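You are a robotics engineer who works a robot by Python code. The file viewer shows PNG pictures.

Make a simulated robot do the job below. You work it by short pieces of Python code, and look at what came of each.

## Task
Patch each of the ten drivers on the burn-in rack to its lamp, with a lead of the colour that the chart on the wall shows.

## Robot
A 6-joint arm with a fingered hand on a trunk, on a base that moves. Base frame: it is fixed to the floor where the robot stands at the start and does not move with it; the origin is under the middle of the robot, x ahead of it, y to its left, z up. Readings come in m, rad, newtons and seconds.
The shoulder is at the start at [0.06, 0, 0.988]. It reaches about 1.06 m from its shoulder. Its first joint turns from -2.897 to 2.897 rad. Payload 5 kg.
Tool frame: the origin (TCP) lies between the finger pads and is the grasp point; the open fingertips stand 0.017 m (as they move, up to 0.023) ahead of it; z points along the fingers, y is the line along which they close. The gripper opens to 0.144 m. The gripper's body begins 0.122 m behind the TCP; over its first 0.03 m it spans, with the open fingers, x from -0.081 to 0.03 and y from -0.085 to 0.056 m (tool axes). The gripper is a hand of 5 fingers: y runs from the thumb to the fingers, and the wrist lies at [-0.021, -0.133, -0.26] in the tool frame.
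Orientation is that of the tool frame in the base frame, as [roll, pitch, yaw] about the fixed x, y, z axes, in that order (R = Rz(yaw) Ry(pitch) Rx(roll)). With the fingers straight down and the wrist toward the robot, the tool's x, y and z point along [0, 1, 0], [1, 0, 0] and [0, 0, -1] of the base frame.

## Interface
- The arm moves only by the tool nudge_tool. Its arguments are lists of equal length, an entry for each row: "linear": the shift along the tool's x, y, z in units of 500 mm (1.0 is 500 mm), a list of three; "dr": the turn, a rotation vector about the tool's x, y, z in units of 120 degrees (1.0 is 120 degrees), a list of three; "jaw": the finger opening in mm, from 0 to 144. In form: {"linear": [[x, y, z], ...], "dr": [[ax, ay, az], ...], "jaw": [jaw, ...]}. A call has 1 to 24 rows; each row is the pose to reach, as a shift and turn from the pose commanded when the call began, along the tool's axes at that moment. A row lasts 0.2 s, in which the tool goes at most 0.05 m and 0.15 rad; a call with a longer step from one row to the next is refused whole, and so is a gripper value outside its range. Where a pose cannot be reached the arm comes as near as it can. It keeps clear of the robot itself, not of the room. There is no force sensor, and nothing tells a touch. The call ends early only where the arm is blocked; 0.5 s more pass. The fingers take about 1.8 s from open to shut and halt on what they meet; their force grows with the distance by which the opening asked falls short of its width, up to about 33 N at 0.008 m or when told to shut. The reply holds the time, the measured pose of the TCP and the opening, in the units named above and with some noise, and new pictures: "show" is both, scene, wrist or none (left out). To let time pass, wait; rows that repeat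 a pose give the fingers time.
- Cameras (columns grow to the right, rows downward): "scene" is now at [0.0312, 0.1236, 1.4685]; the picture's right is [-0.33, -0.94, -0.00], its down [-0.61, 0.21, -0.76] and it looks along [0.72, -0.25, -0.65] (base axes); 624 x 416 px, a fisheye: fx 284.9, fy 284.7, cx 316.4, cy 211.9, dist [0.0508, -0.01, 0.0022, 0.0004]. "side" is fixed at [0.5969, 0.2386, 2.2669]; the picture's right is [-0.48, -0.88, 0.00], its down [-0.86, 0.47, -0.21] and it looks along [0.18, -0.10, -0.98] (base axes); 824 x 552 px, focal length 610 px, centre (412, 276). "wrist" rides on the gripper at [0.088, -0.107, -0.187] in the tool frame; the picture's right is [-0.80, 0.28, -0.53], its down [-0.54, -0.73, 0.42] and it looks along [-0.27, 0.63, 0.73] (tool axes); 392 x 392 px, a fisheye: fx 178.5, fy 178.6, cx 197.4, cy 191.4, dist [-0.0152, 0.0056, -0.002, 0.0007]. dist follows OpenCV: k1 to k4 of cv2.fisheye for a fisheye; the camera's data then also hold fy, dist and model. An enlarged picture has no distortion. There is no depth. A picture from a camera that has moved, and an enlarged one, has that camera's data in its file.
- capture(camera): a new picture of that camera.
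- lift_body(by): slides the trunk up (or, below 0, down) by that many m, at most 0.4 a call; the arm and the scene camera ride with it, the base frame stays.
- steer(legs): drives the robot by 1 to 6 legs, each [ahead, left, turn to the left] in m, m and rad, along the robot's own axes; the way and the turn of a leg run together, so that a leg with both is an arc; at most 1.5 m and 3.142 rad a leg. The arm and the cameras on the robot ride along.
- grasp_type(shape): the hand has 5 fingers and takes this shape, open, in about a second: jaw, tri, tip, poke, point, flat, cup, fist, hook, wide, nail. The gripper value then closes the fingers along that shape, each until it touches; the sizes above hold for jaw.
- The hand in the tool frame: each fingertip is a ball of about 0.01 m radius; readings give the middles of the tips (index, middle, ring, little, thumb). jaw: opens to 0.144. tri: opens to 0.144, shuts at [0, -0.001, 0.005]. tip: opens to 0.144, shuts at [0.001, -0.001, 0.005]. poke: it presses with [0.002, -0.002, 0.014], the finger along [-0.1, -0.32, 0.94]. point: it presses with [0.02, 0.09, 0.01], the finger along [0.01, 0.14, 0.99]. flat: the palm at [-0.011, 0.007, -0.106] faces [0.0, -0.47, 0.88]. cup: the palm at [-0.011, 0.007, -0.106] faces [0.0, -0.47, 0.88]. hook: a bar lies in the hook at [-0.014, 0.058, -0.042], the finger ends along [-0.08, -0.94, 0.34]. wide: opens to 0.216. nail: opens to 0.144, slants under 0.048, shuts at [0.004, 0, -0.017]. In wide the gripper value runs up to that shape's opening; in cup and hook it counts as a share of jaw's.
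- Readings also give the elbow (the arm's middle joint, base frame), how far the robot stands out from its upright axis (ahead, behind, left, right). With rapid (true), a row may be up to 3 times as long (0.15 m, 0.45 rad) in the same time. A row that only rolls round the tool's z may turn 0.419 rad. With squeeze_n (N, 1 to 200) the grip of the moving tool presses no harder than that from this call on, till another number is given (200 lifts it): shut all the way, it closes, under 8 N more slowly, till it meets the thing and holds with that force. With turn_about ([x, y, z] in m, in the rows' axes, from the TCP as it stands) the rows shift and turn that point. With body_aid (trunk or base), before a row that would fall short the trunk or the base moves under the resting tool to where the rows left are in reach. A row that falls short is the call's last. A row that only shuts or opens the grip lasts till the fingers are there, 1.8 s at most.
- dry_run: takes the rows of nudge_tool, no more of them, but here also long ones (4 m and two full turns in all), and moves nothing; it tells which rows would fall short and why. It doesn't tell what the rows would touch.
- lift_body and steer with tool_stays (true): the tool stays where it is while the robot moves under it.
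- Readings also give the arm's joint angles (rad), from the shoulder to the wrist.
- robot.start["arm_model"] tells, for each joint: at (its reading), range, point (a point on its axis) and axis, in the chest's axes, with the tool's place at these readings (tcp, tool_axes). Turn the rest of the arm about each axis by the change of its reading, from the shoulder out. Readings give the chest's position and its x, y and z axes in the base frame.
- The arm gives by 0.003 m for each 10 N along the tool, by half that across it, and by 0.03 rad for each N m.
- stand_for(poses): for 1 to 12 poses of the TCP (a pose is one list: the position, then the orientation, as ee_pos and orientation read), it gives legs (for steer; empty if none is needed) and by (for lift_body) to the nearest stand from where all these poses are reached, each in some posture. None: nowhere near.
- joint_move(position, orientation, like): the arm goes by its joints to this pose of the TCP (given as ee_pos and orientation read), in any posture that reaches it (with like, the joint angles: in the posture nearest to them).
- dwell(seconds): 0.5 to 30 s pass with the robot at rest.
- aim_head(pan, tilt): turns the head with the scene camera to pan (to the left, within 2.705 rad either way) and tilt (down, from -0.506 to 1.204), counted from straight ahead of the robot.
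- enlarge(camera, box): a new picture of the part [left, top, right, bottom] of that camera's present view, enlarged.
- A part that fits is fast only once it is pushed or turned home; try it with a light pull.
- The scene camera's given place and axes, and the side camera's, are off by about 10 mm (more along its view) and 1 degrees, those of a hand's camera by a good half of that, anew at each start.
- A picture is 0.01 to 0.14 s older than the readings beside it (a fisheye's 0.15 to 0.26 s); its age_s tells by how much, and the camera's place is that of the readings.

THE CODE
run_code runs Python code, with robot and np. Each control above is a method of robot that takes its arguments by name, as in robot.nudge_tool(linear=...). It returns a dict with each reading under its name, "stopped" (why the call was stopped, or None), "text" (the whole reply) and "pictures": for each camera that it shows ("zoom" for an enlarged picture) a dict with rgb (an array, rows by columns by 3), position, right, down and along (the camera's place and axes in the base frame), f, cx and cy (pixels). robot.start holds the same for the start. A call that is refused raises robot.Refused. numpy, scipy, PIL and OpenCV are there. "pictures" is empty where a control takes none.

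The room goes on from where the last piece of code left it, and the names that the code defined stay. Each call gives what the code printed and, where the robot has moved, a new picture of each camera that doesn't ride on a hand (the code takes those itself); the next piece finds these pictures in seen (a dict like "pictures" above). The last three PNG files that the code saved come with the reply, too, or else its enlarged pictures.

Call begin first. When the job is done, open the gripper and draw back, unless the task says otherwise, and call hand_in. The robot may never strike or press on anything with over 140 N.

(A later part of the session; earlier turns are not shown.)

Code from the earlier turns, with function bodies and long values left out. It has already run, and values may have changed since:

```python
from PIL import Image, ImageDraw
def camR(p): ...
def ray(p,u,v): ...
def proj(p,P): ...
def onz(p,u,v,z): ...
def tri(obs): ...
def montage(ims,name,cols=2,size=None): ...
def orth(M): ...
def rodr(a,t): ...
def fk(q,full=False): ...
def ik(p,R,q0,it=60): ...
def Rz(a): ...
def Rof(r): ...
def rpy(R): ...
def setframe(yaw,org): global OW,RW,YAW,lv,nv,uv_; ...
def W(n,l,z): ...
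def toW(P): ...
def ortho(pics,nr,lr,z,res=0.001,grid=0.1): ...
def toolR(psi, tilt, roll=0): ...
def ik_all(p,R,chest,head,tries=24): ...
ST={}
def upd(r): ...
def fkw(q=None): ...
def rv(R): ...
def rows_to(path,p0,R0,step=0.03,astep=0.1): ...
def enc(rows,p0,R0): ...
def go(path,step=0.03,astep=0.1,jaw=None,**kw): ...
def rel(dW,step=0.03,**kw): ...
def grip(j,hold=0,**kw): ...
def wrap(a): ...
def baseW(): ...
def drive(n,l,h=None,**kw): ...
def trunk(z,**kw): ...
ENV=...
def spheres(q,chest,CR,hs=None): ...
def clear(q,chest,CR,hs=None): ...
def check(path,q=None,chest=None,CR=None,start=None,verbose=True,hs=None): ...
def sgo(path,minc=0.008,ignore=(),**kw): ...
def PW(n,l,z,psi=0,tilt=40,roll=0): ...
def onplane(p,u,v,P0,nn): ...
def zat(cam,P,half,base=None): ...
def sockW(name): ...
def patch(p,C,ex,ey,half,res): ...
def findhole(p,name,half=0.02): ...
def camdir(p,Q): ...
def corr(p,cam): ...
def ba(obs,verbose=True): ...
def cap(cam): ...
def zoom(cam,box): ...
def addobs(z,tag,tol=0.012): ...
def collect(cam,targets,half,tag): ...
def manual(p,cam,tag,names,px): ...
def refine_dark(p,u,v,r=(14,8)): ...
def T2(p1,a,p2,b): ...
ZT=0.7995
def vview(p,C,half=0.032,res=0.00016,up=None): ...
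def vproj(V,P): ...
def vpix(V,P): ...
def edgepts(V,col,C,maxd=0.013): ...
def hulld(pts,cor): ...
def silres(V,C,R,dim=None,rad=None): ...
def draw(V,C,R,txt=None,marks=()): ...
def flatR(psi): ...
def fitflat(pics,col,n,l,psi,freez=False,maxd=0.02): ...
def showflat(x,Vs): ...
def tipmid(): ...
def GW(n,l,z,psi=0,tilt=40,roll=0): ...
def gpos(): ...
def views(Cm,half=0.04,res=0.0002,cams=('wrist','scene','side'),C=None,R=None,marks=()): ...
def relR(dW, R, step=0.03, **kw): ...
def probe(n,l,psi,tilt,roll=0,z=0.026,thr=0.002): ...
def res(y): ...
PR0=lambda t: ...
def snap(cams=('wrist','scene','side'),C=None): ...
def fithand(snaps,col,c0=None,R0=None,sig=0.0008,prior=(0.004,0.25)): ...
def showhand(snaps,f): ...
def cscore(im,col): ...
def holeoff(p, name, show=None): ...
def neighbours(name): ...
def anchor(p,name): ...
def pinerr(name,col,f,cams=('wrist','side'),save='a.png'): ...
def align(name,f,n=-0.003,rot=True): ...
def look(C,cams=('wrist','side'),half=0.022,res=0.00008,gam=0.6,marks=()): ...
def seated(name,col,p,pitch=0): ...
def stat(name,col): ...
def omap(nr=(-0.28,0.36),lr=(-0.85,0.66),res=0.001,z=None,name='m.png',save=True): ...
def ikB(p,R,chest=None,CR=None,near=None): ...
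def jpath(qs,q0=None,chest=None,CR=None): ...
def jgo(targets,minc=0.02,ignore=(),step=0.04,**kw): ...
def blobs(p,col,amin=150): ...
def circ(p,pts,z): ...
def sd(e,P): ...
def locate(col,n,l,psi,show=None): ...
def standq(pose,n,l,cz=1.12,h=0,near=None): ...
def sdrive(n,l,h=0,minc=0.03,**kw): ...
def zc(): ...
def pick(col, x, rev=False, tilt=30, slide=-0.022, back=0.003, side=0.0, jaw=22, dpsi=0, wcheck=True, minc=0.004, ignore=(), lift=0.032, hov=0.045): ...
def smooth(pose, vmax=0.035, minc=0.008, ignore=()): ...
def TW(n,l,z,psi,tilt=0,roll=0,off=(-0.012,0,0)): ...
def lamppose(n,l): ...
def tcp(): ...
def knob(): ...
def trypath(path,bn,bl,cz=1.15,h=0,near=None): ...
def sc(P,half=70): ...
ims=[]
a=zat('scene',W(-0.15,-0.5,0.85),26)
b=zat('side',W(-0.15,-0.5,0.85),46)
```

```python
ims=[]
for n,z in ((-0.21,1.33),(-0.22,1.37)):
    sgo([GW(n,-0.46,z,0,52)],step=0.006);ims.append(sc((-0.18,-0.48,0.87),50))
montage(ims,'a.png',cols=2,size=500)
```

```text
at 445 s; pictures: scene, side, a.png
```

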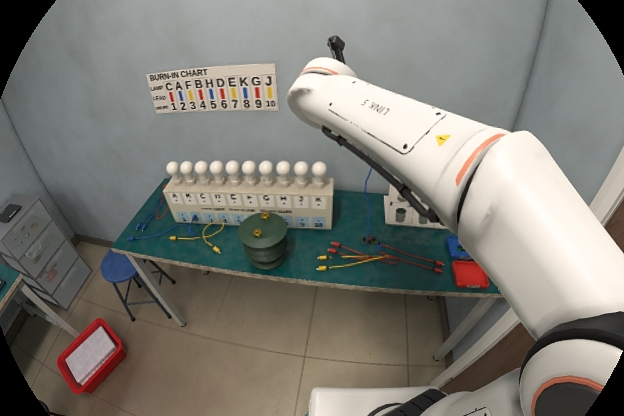

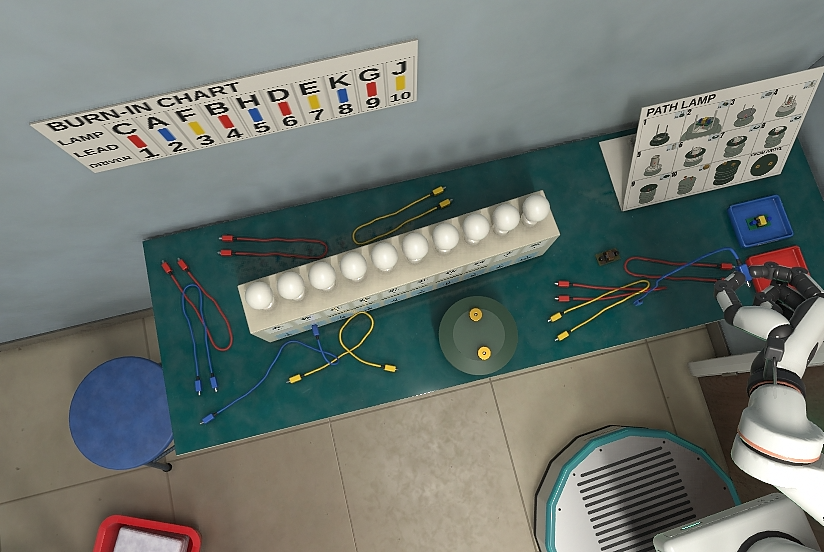

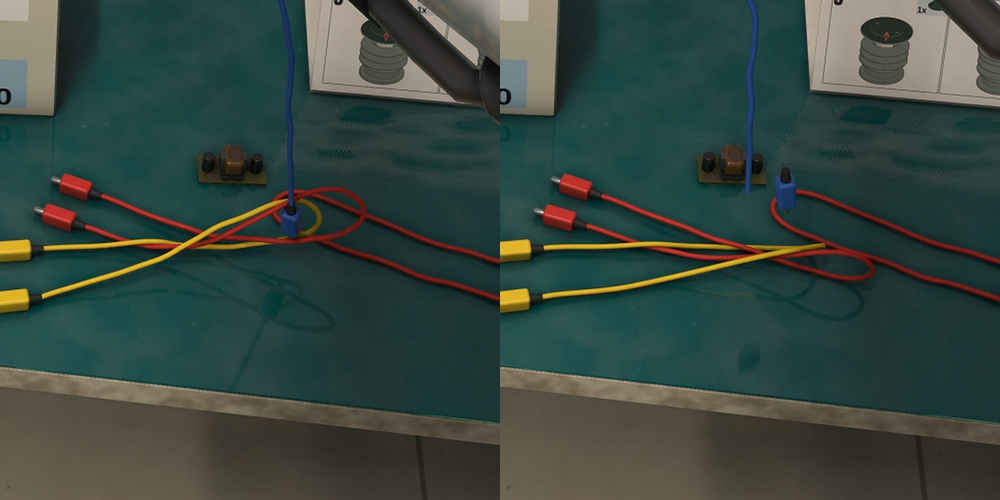

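```python
sv=ENV['lamp'];ENV['lamp']=('cyl',-0.175,-0.455,0.087,0.972)
for (n,l,ps_,t) in [(0.1,-0.45,90,10),(0.1,-0.44,90,15),(0.12,-0.45,110,10),(0.08,-0.45,80,10),(0.1,-0.45,130,0)]:
    print((n,l,ps_,t),standq(GW(n,l,ZT+0.011,ps_,t),-0.7,-0.4,1.15))
ENV['lamp']=sv
```

```text
(0.1, -0.45, 90, 10) (array([ 0.1907,  0.959 ,  0.    ,  1.4398, -1.9236, -0.3233,  2.0515]), {'rack': (0.03, 'h25'), 'board': (0.003, 'h22'), 'lamp': (0.045, 'wrist')})
(0.1, -0.44, 90, 15) (array([ 0.2069,  0.9769,  0.    ,  1.4253, -1.8095, -0.4089,  2.0246]), {'rack': (0.038, 'h25'), 'board': (0.001, 'h22'), 'lamp': (0.045, 'wrist')})
(0.12, -0.45, 110, 10) (array([ 0.2365,  1.1061,  0.    ,  1.1463, -2.0442, -0.6965,  2.0905]), {'board': (-0.04, 'wrist')})
(0.08, -0.45, 80, 10) (array([ 0.1598,  0.8892,  0.    ,  1.5819, -1.6496, -0.1518,  1.8443]), {'rack': (0.019, 'h25'), 'bulbs': (0.046, 'h25'), 'board': (0.008, 'h20'), 'lamp': (0.017, 'wrist')})
(0.1, -0.45, 130, 0) (array([ 0.2324,  1.0774,  0.    ,  1.1791, -2.048 , -0.7787,  1.7535]), {'board': (-0.034, 'wrist'), 'lamp': (0.018, 'h25')})
at 445 s; pictures: none, as the robot has not moved
```

```python
print(sdrive(-0.68,-0.4))
ENV['board']=('box',[0.04,-1.0,0.7],[0.3,-0.572,0.93]);ENV['board2']=('box',[0.075,-1.0,0.9],[0.3,-0.572,1.1])
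smooth(GW(0.09,-0.48,1.30,0,52))
sgo([GW(0.09,-0.48,1.25,0,52)],step=0.008);upd(robot.dwell(seconds=1))
pth=[GW(0.08,-0.45,1.15,20,45),GW(0.06,-0.45,1.05,60,35),GW(0.06,-0.445,0.95,88,20),GW(0.07,-0.44,0.86,90,12),GW(0.07,-0.44,ZT+0.016,90,12)]
check(pth)
Image.fromarray(sc((0.1,-0.46,0.9),60)).save('a.png')
```

```text
[-0.681  -0.3997  0.0642]
ik True jump 0.21 lim [2.59 1.21 0.58 0.67 1.94 1.39] j6 0.54 {'table': (0.004, 'h0'), 'board': (0.021, 'h22'), 'board2': (0.003, 'h20')}
at 458 s; pictures: scene, side, a.png
```

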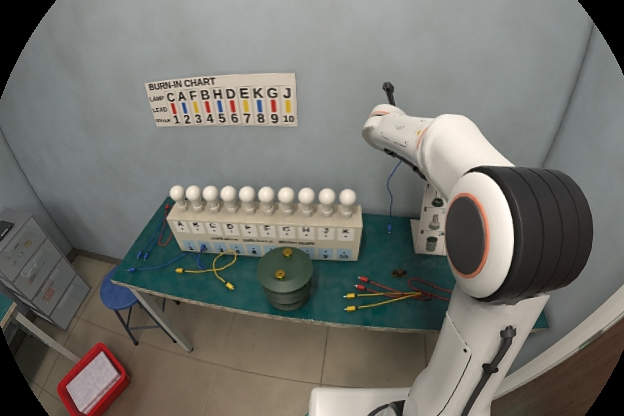

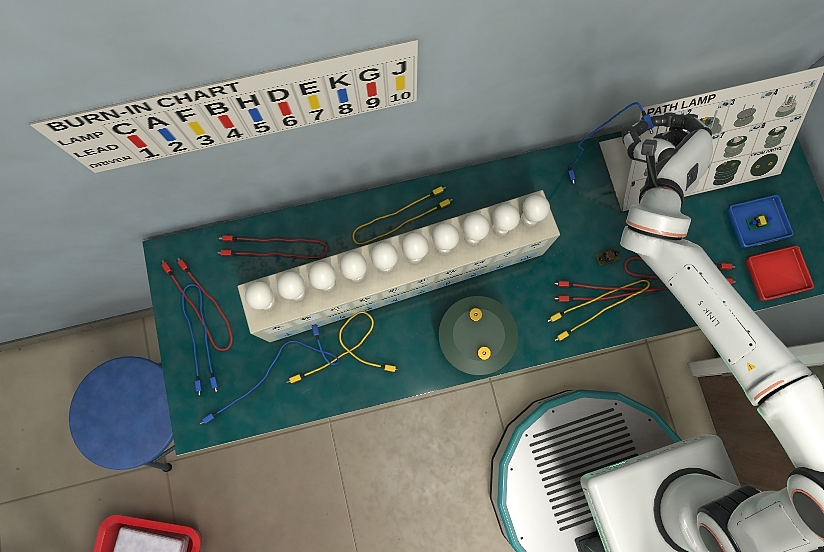

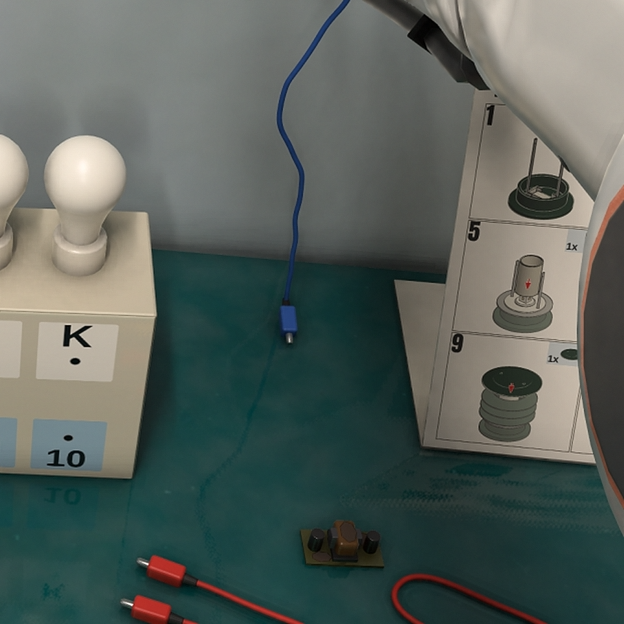

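```python
pth=[GW(0.06,-0.46,1.12,15,58),GW(0.04,-0.44,1.03,60,55),GW(0.045,-0.435,0.93,86,30),GW(0.06,-0.435,0.86,90,16),GW(0.06,-0.435,ZT+0.016,90,14)]
c=check(pth)
if c['j6']<-0.15 and c['ok']:
    sgo(pth,step=0.015,ignore=('table',))
    grip(26,hold=1);sgo([GW(0.06,-0.435,0.88,90,16),GW(0.0,-0.435,0.98,90,30)],ignore=('table',))
    jgo([np.array([-0.5,0.0,0,1.9,0,-0.9,0.9])])
    o=omap((-0.3,0.28),(-0.82,-0.2),0.0007)
```

```text
ik True jump 0.34 lim [2.51 1.22 0.38 0.67 1.94 0.93] j6 -0.37 {'table': (0.004, 'h0'), 'board': (0.021, 'h22'), 'board2': (0.01, 'h20')}
Traceback (most recent call last):
  File "code77", line 7, in <module>
    jgo([np.array([-0.5,0.0,0,1.9,0,-0.9,0.9])])
    ~~~^^^^^^^^^^^^^^^^^^^^^^^^^^^^^^^^^^^^^^^^^
  File "code43", line 32, in jgo
    if bad: raise RuntimeError('unsafe jpath %s'%bad)
            ^^^^^^^^^^^^^^^^^^^^^^^^^^^^^^^^^^^^^^^^^
RuntimeError: unsafe jpath {'bulbs': (-0.012, 'h4')}
at 469 s; pictures: scene, side
```

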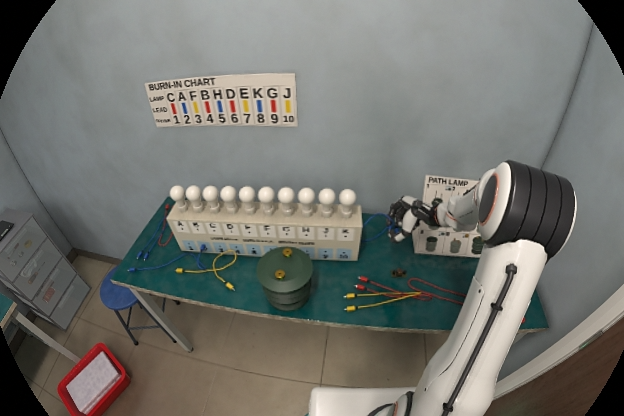

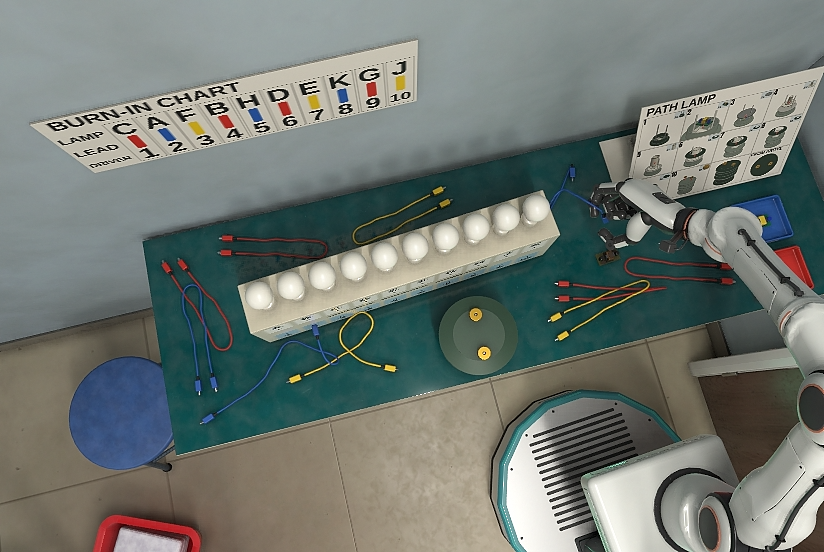

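```python
QU=np.array([0.0,-0.15,0,1.9,0.8,-0.9,0.6])
def up(j1=0.0):
    q=ST['q'].copy();q1=q.copy();q1[1]=min(q[1],-0.1);q1[3]=min(q[3],2.1);q2=QU.copy();q2[0]=j1
    jgo([q1,q2],step=0.05)
up(-0.5)
o=omap((-0.3,0.28),(-0.82,-0.2),0.0007)
```

```text
at 480 s; pictures: scene, side, m.png
```

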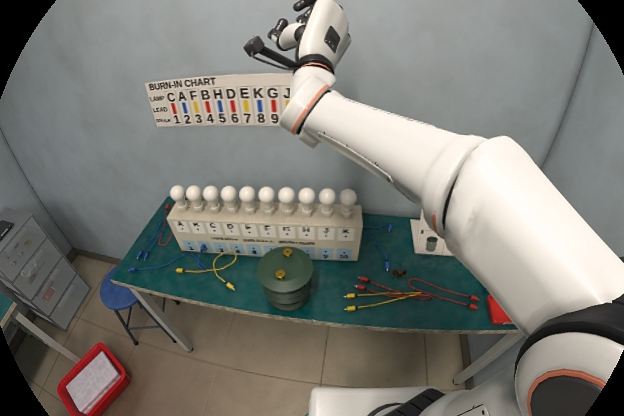

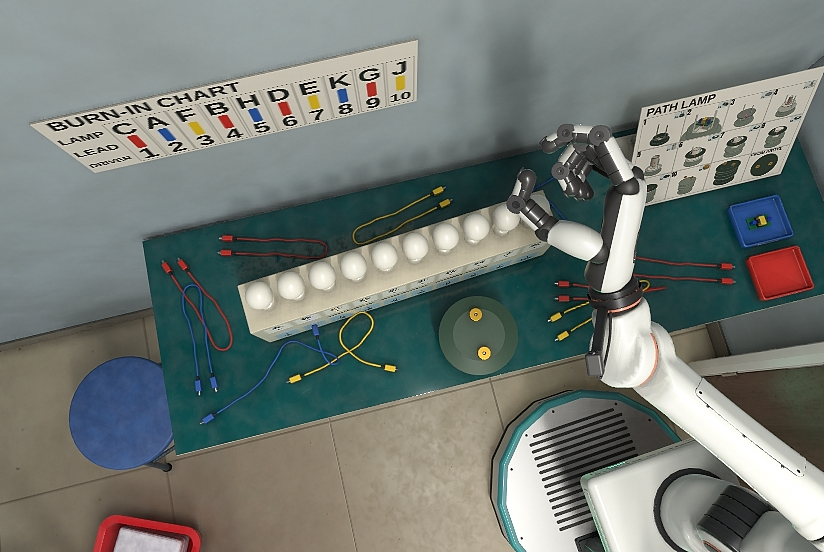

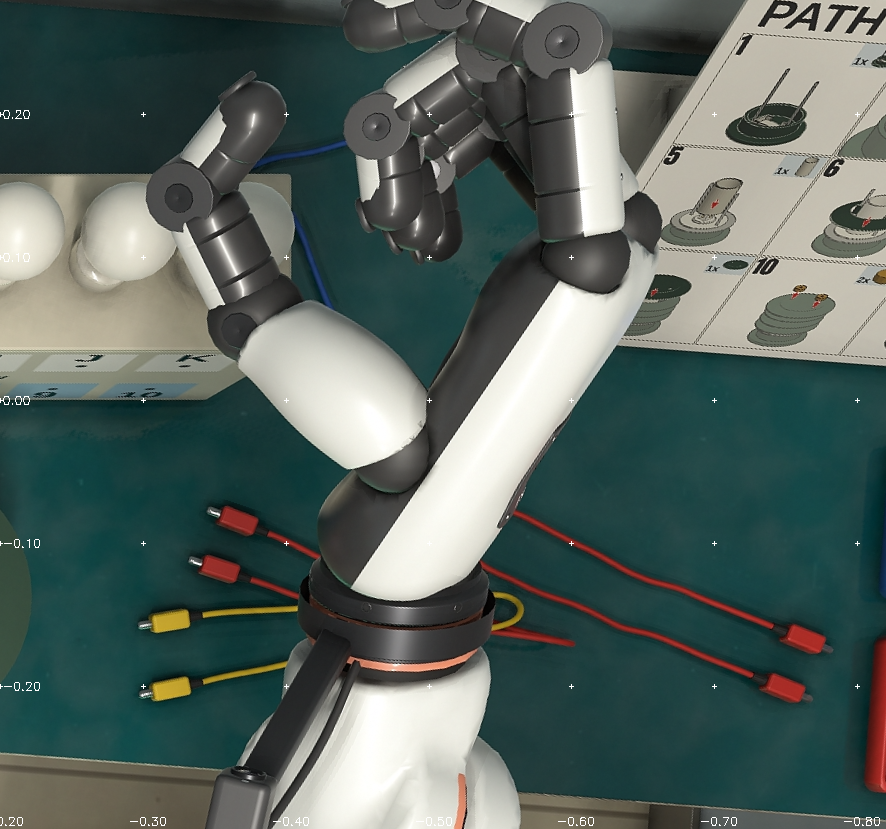

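```python
def park(j1=None):
    if j1 is None: j1=-1.3 if baseW()[1]<-0.1 else 1.2
    up(j1)
park()
o=omap((-0.3,0.28),(-0.82,-0.2),0.0007)
Image.fromarray(sc((-0.15,-0.47,0.81),40)).save('a.png')
```

```text
at 484 s; pictures: scene, side, m.png, a.png
```

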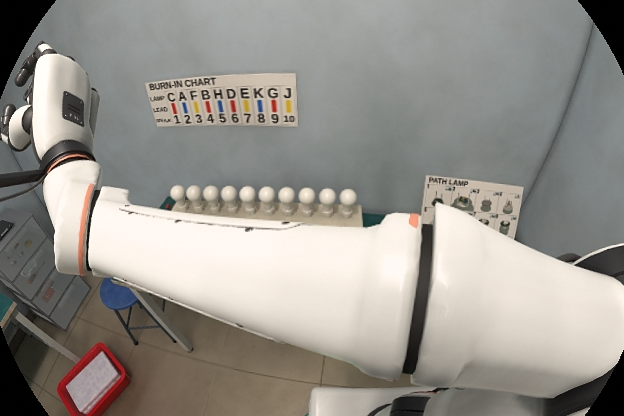

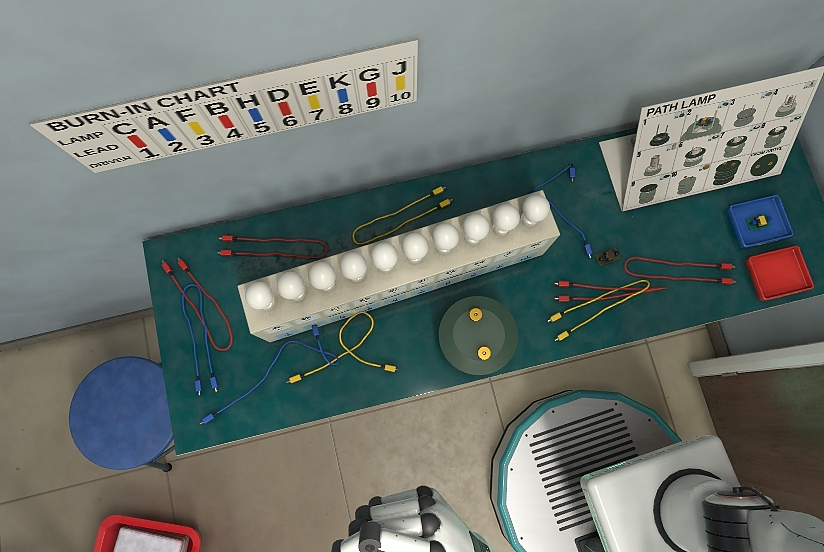

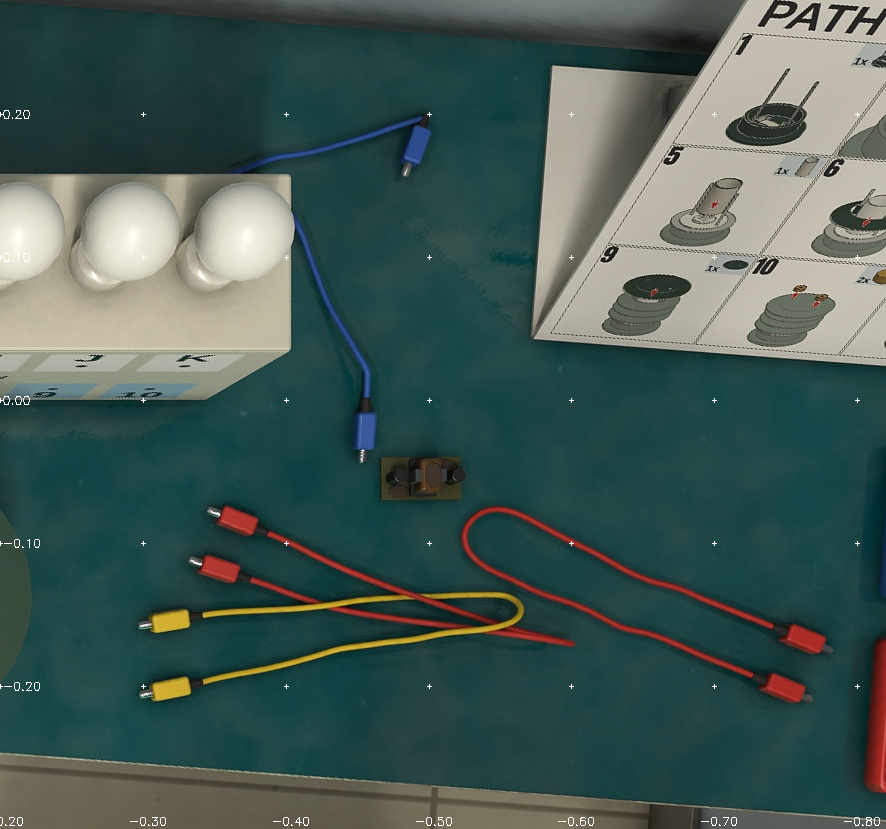

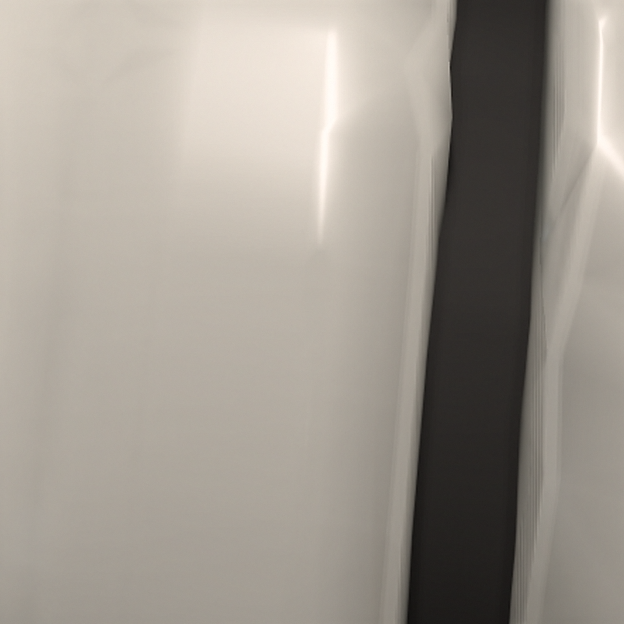

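```python
ya=locate('y',-0.2,-0.32,98);print(ya)
pthY=[GW(-0.2,-0.355,0.9,98,26),GW(-0.2,-0.32,0.81,98,26),GW(-0.19,-0.38,0.95,70,40),GW(-0.16,-0.42,1.08,20,52),GW(-0.14,-0.42,1.3,0,58),GW(-0.14,-0.42,1.4,0,58)]
trypath(pthY,-0.82,-0.35)
up(0);print(sdrive(-0.82,-0.35))
jgo([GW(-0.2,-0.355,0.98,98,26)])
ims=pick('y',ya,tilt=26,slide=-0.02,side=0.0)
sgo(pthY[2:4],step=0.015,ignore=('table',))
upd(robot.aim_head(pan=-0.2,tilt=0.75))
ims=[]
for z in (1.2,1.28,1.36):
    sgo([GW(-0.13,-0.42,z,0,58)],step=0.008);ims.append(sc((-0.16,-0.44,0.87),55))
montage(ims,'a.png',cols=3,size=500)
```

```text
[ -0.2019  -0.3186   0.806  101.6288   0.076 ]
(-0.82, -0.35, 1.15) [ 0.33  0.55  2.03 -1.5  -0.73  1.75] ik True jump 0.3 lim [2.49 1.31 0.17 0.52 1.8  1.25] j6 -0.48 {'table': (-0.001, 'h0')}
[-0.8175 -0.3484  0.1215]
wrist-side diff mm [3.  1.8] -0.2 res 0.07
land 0.0136 down 0.014 xy err [ 2.3 -2.9] rot [-0.019 -0.004 -0.004]
gap 0.0125 0.0082
at 522 s; pictures: scene, side, a.png
```

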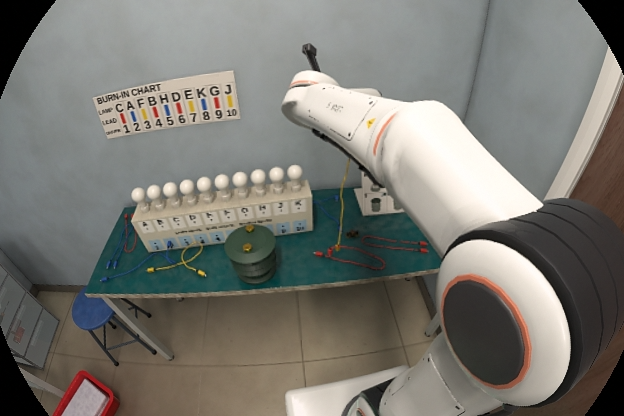

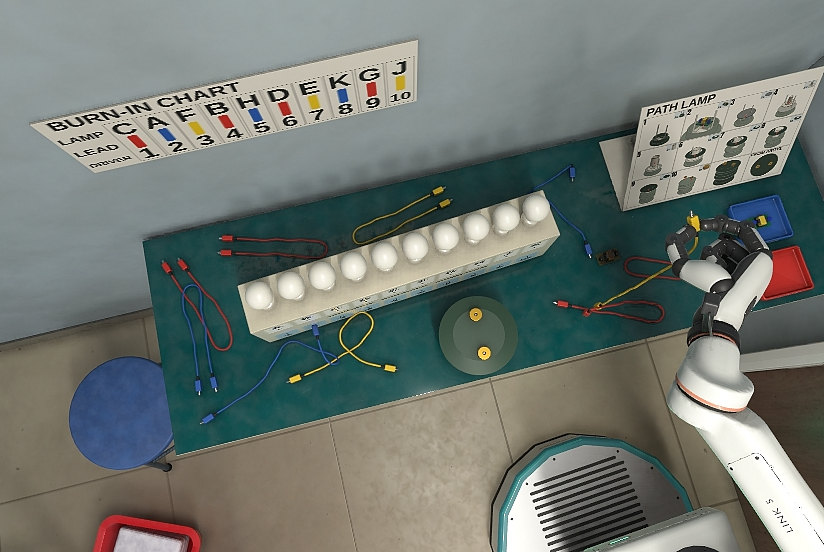

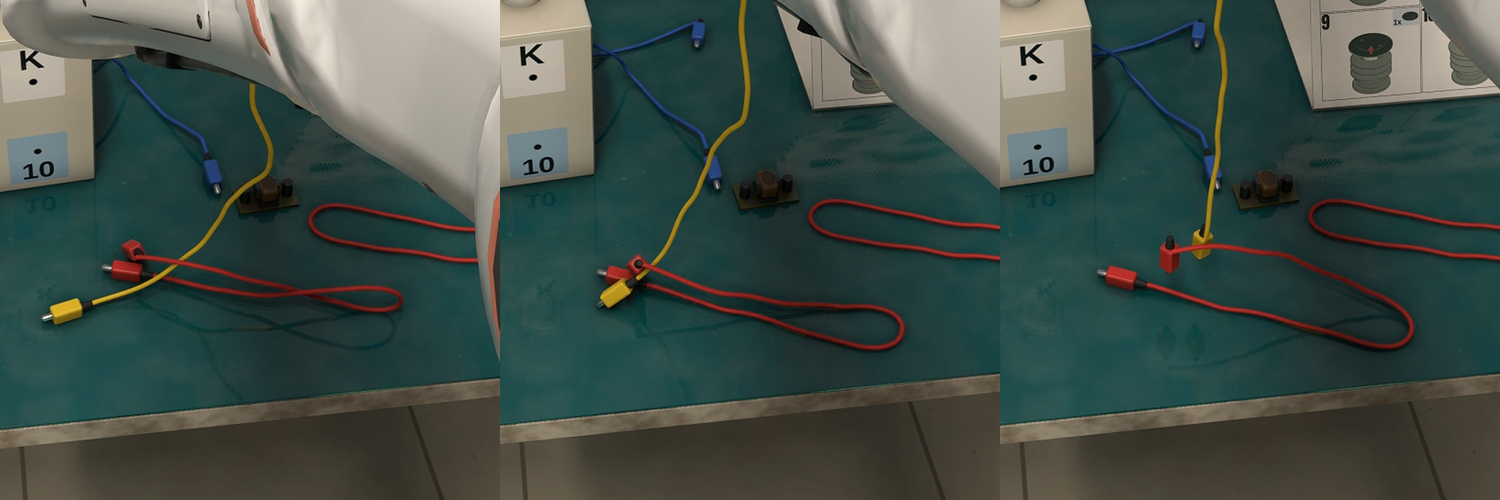

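```python
ims=[sc((-0.16,-0.44,0.87),45)]
smooth(GW(-0.08,-0.41,1.34,0,58));ims.append(sc((-0.16,-0.44,0.87),45))
montage(ims,'a.png',cols=2,size=500)
```

```text
at 528 s; pictures: scene, side, a.png
```

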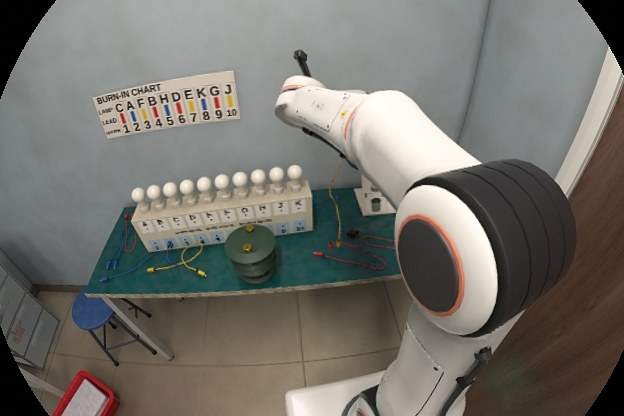

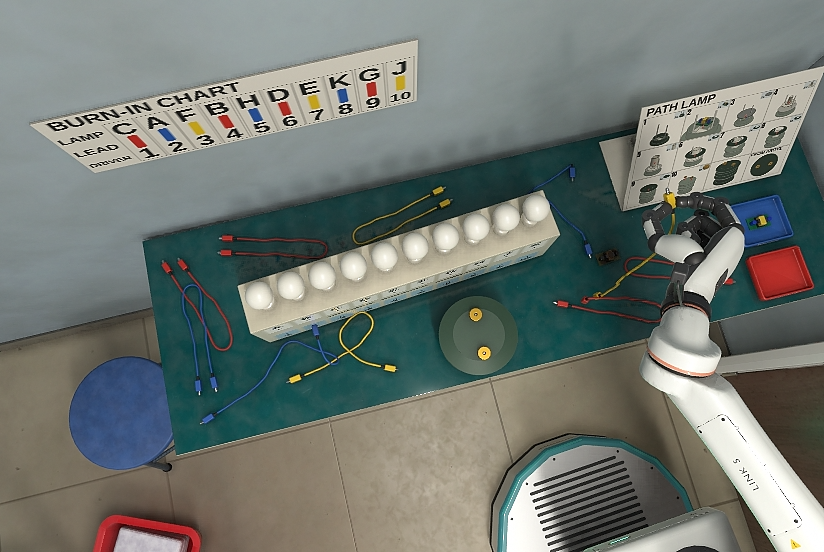

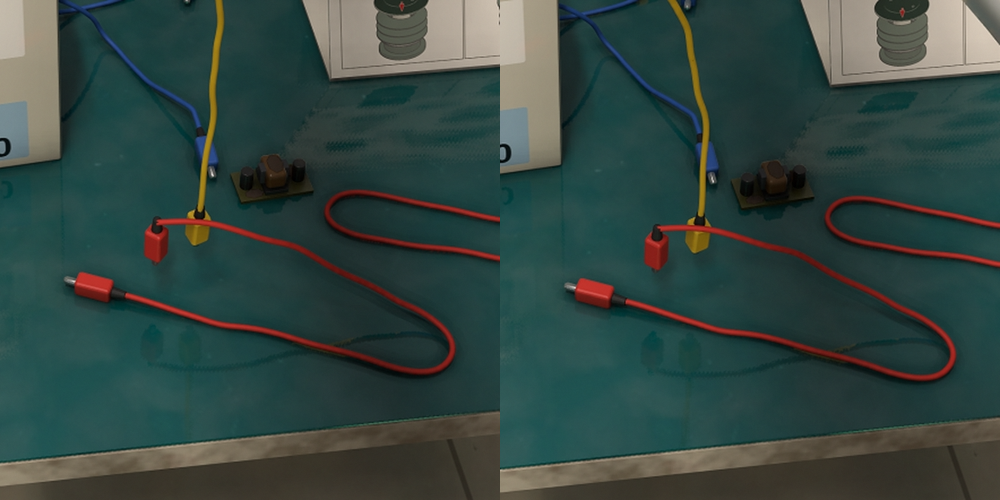

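```python
sgo([GW(-0.06,-0.39,1.27,0,58),GW(0.03,-0.33,1.25,0,58)],step=0.008);ims=[sc((-0.13,-0.42,0.85),45)]
sgo([GW(0.04,-0.34,1.29,0,58)],step=0.006);ims.append(sc((-0.13,-0.42,0.85),45))
montage(ims,'a.png',cols=2,size=500)
```

```text
at 536 s; pictures: scene, side, a.png
```

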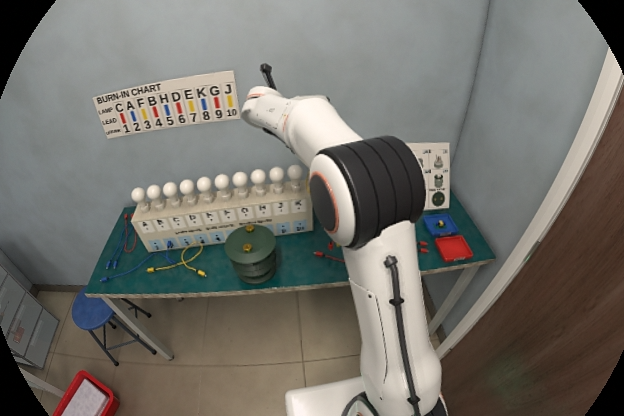

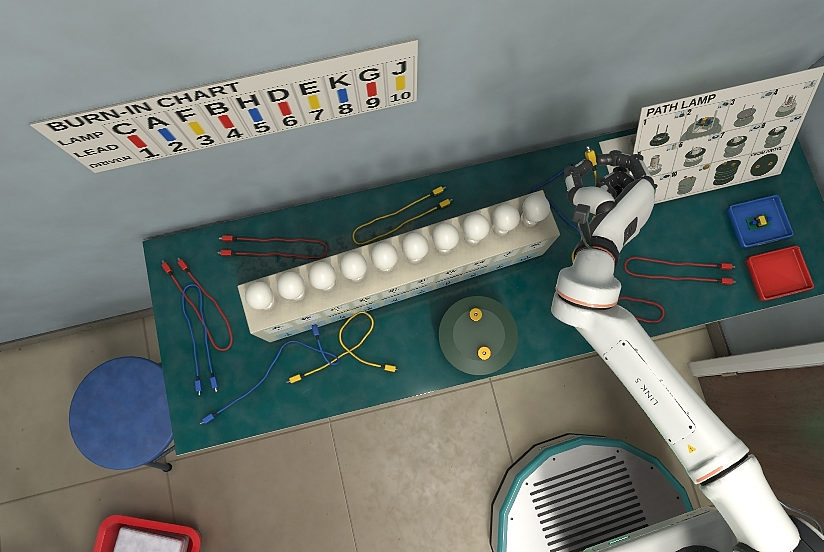

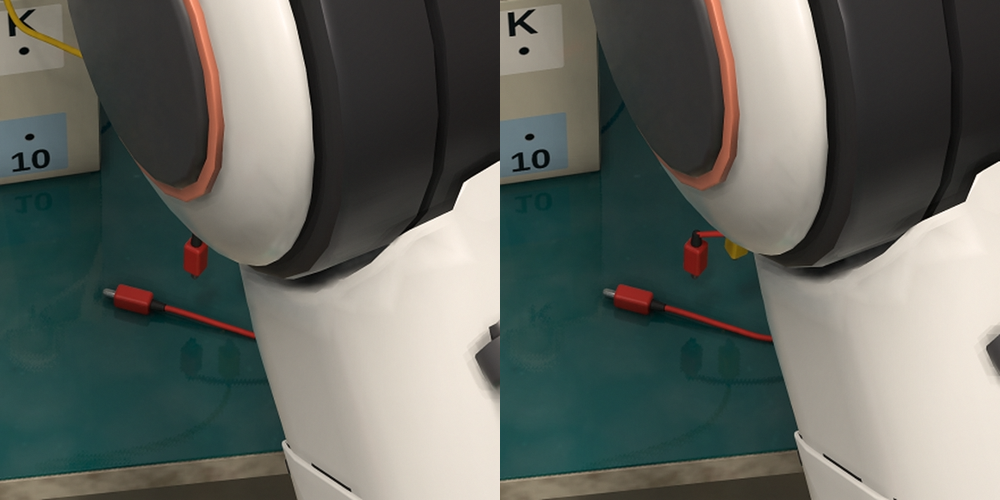

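```python
sgo([GW(-0.1,-0.5,1.27,0,58)],step=0.01)
upd(robot.dwell(seconds=1))
P_=W(-0.13,-0.41,0.85)
a=zat('scene',P_,40);b=zat('side',P_,60);c=zat('wrist',P_,60)
montage([a['rgb'],b['rgb'],cap('wrist')['rgb'],c['rgb']],'a.png',size=520)
```

```text
at 543 s; pictures: scene, side, a.png
```

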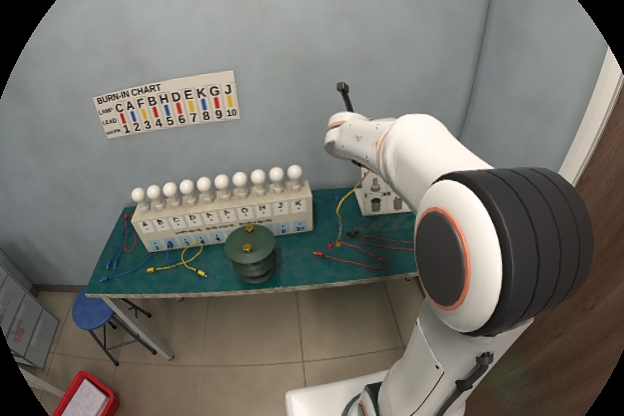

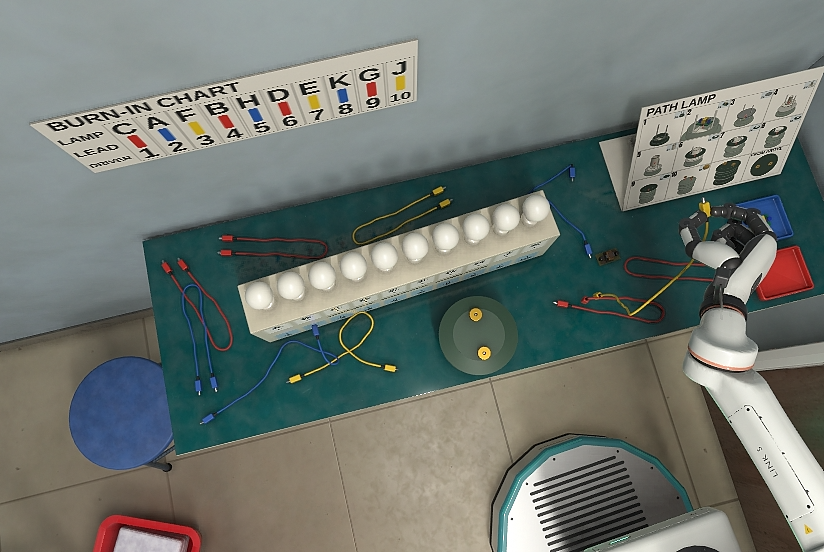

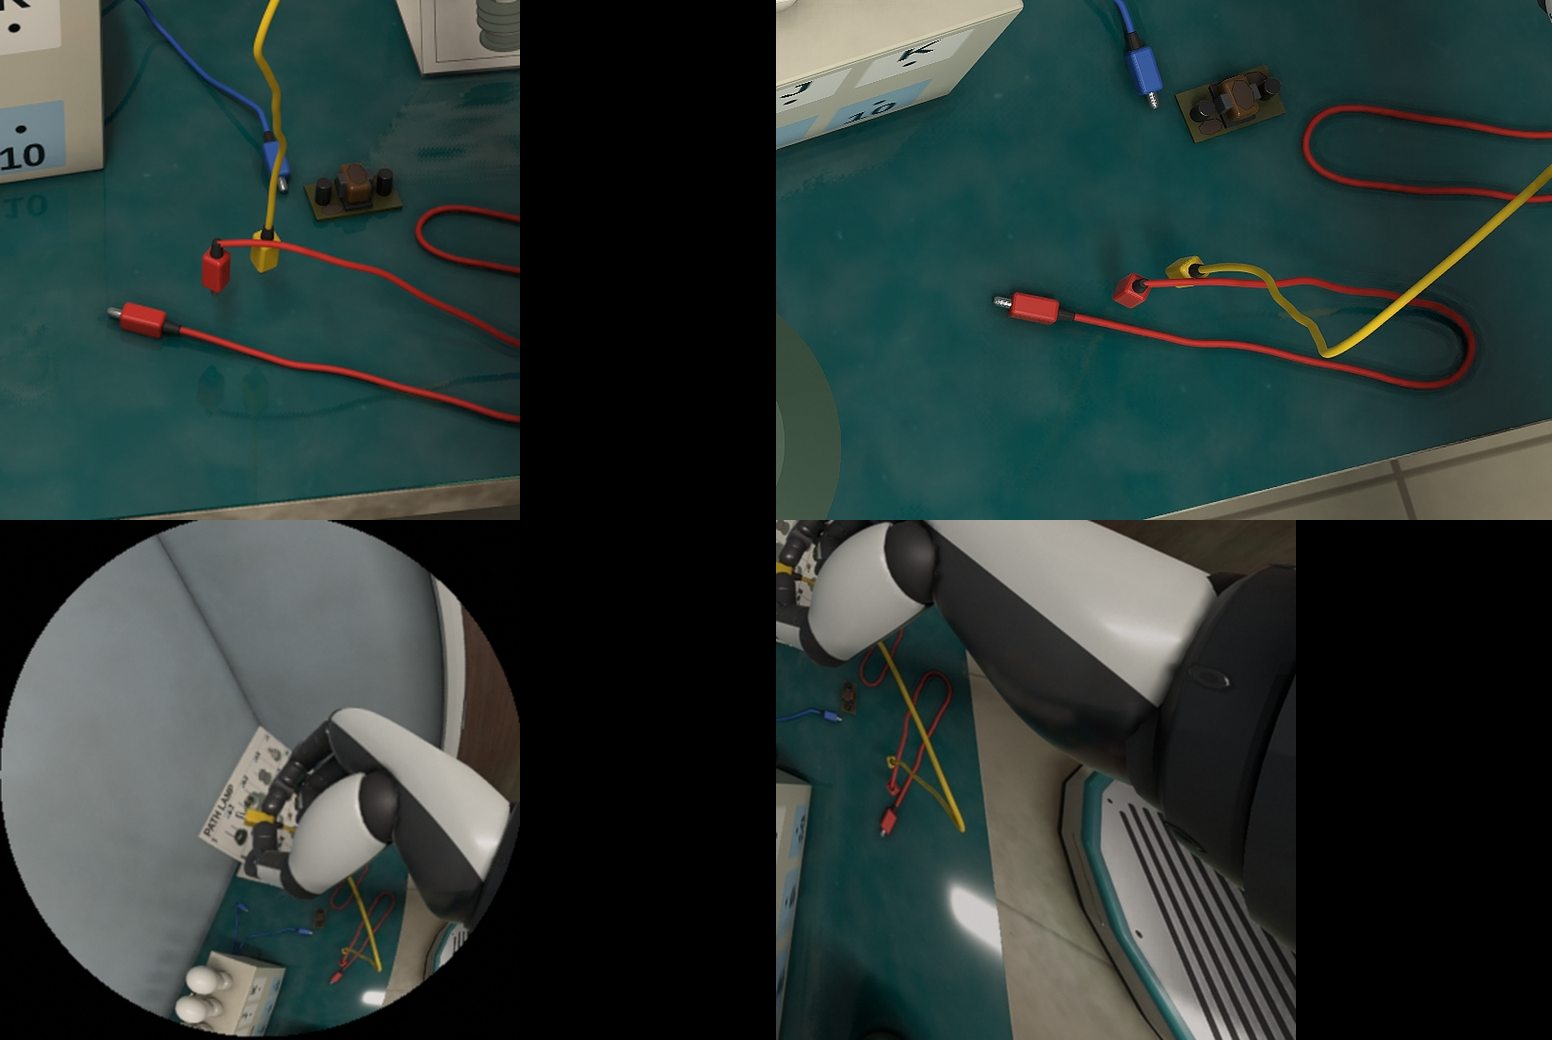

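```python
ims=[]
for pp in [(-0.02,-0.44,1.34),(0.0,-0.44,1.38),(0.0,-0.44,1.42)]:
    sgo([GW(*pp,0,58)],step=0.012);ims.append(zat('side',P_,60)['rgb']);print(ST['gap'])
montage(ims+[sc((-0.13,-0.42,0.87),45)],'a.png',cols=2,size=450)
```

```text
0.0083
0.0082
0.0082
at 550 s; pictures: scene, side, a.png
```

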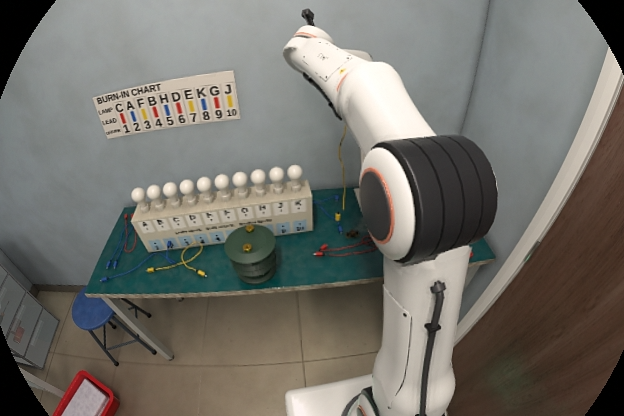

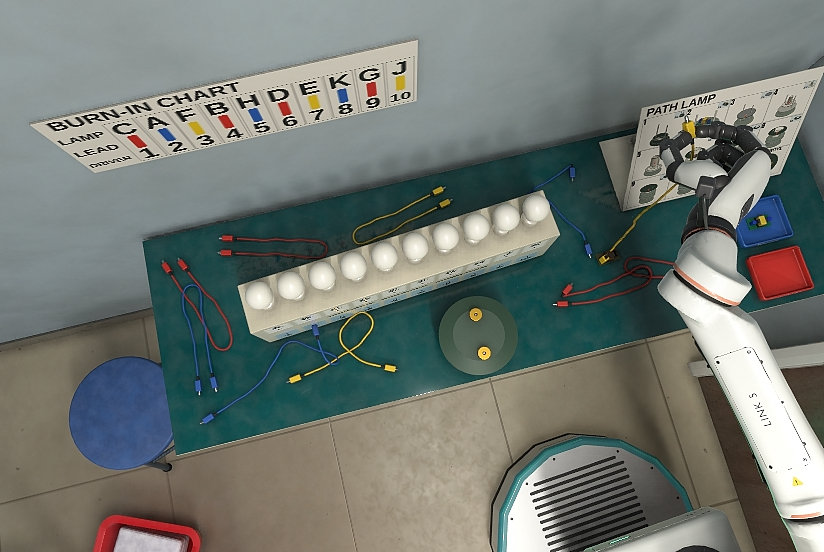

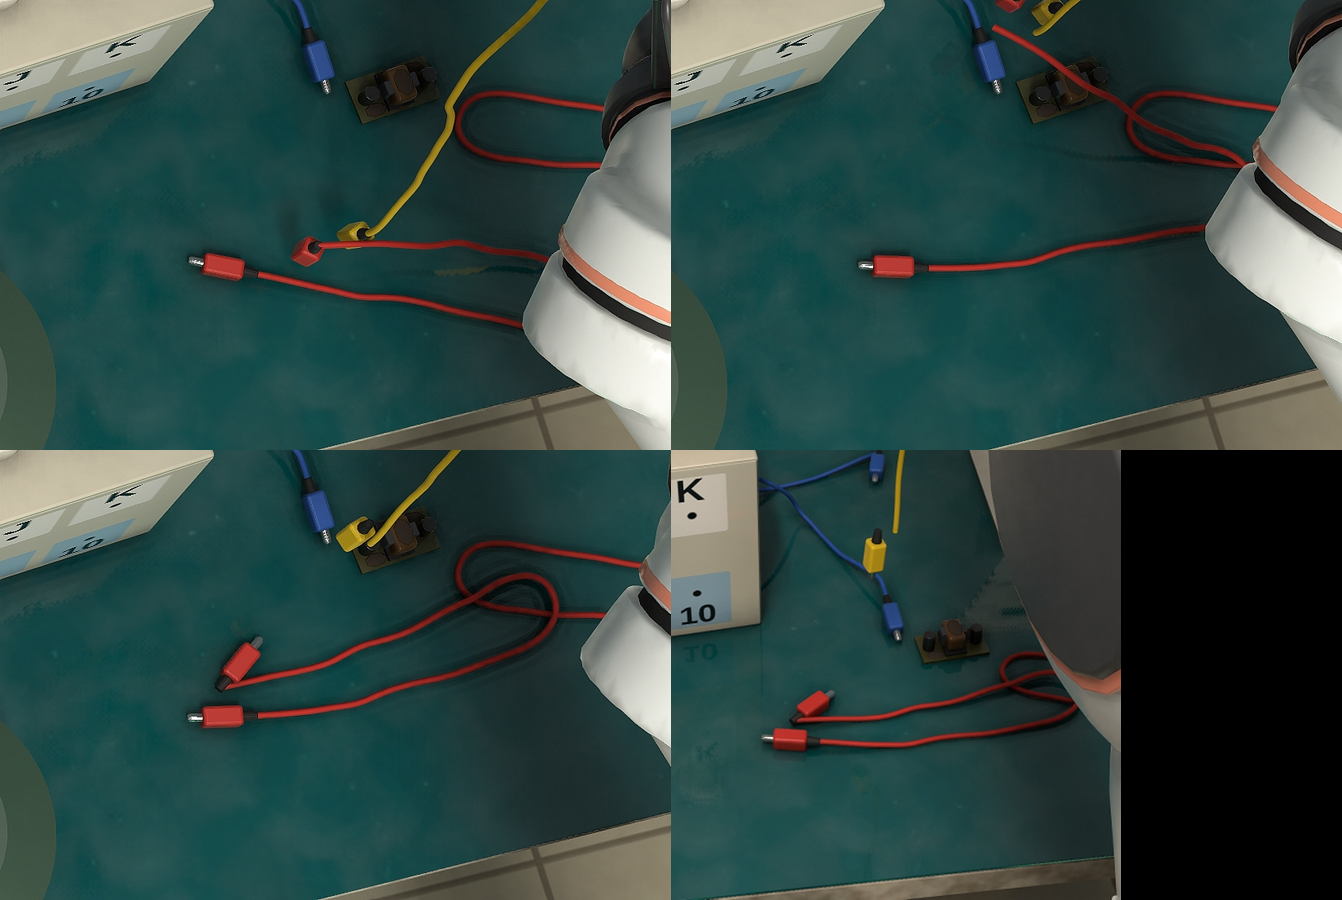

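```python
smooth(GW(-0.24,-0.40,1.56,0,62))
print(sdrive(-0.76,0.2),gpos())
upd(robot.aim_head(pan=-0.05,tilt=0.6))
smooth(GW(-0.115,0.42,1.40,0,62))
upd(robot.dwell(seconds=1))
s=zat('scene',W(-0.14,0.42,0.95),90);Image.fromarray(s['rgb']).save('a.png')
```

```text
[-0.7652  0.193  -0.2222] [-0.1803  0.1426  1.5597]
at 567 s; pictures: scene, side, a.png
```

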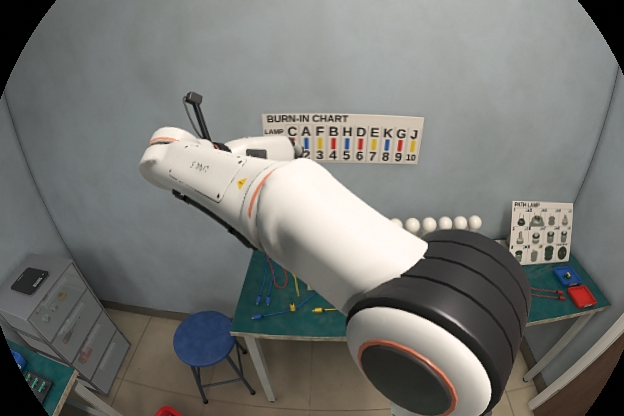

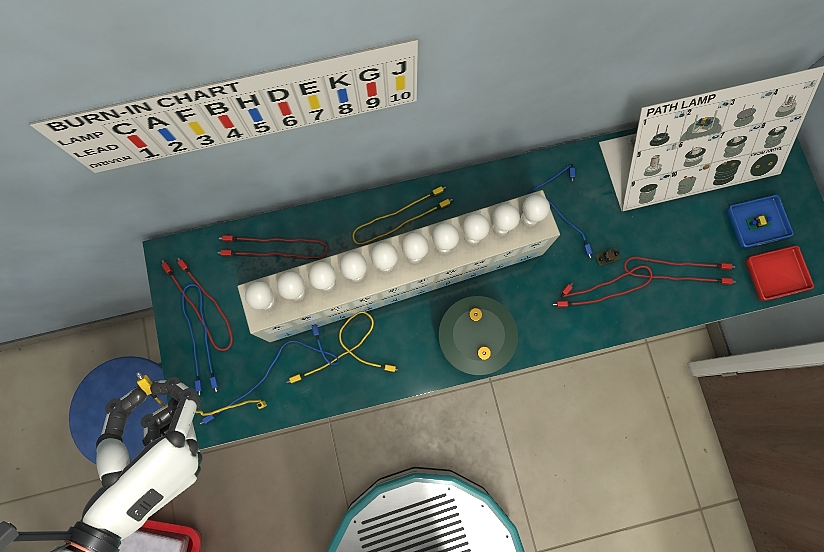

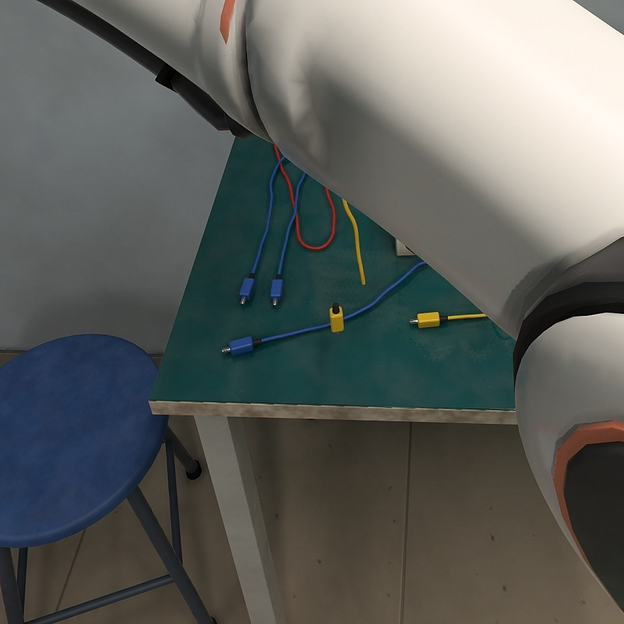

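```python
sgo([GW(-0.105,0.44,1.33,0,62)],step=0.01);upd(robot.dwell(seconds=1))
i1=omap((-0.25,0.05),(0.0,0.62),0.001,save=False)
pth=[GW(-0.11,0.33,1.28,0,60),GW(-0.10,0.20,1.15,0,50),GW(-0.08,0.10,1.0,0,35),GW(-0.07,0.06,0.88,-5,27),GW(-0.07,0.06,ZT+0.016,-5,26)]
check(pth)
sgo(pth[:3],step=0.015)
i2=omap((-0.25,0.05),(0.0,0.62),0.001,save=False)
montage([i1,i2],'a.png',cols=1)
```

```text
ik True jump 0.07 lim [2.06 1.25 0.43 0.41 1.17 2.59] j6 -0.81 {'table': (0.005, 'h0'), 'lamp': (0.027, 'h2')}
at 585 s; pictures: scene, side, a.png
```

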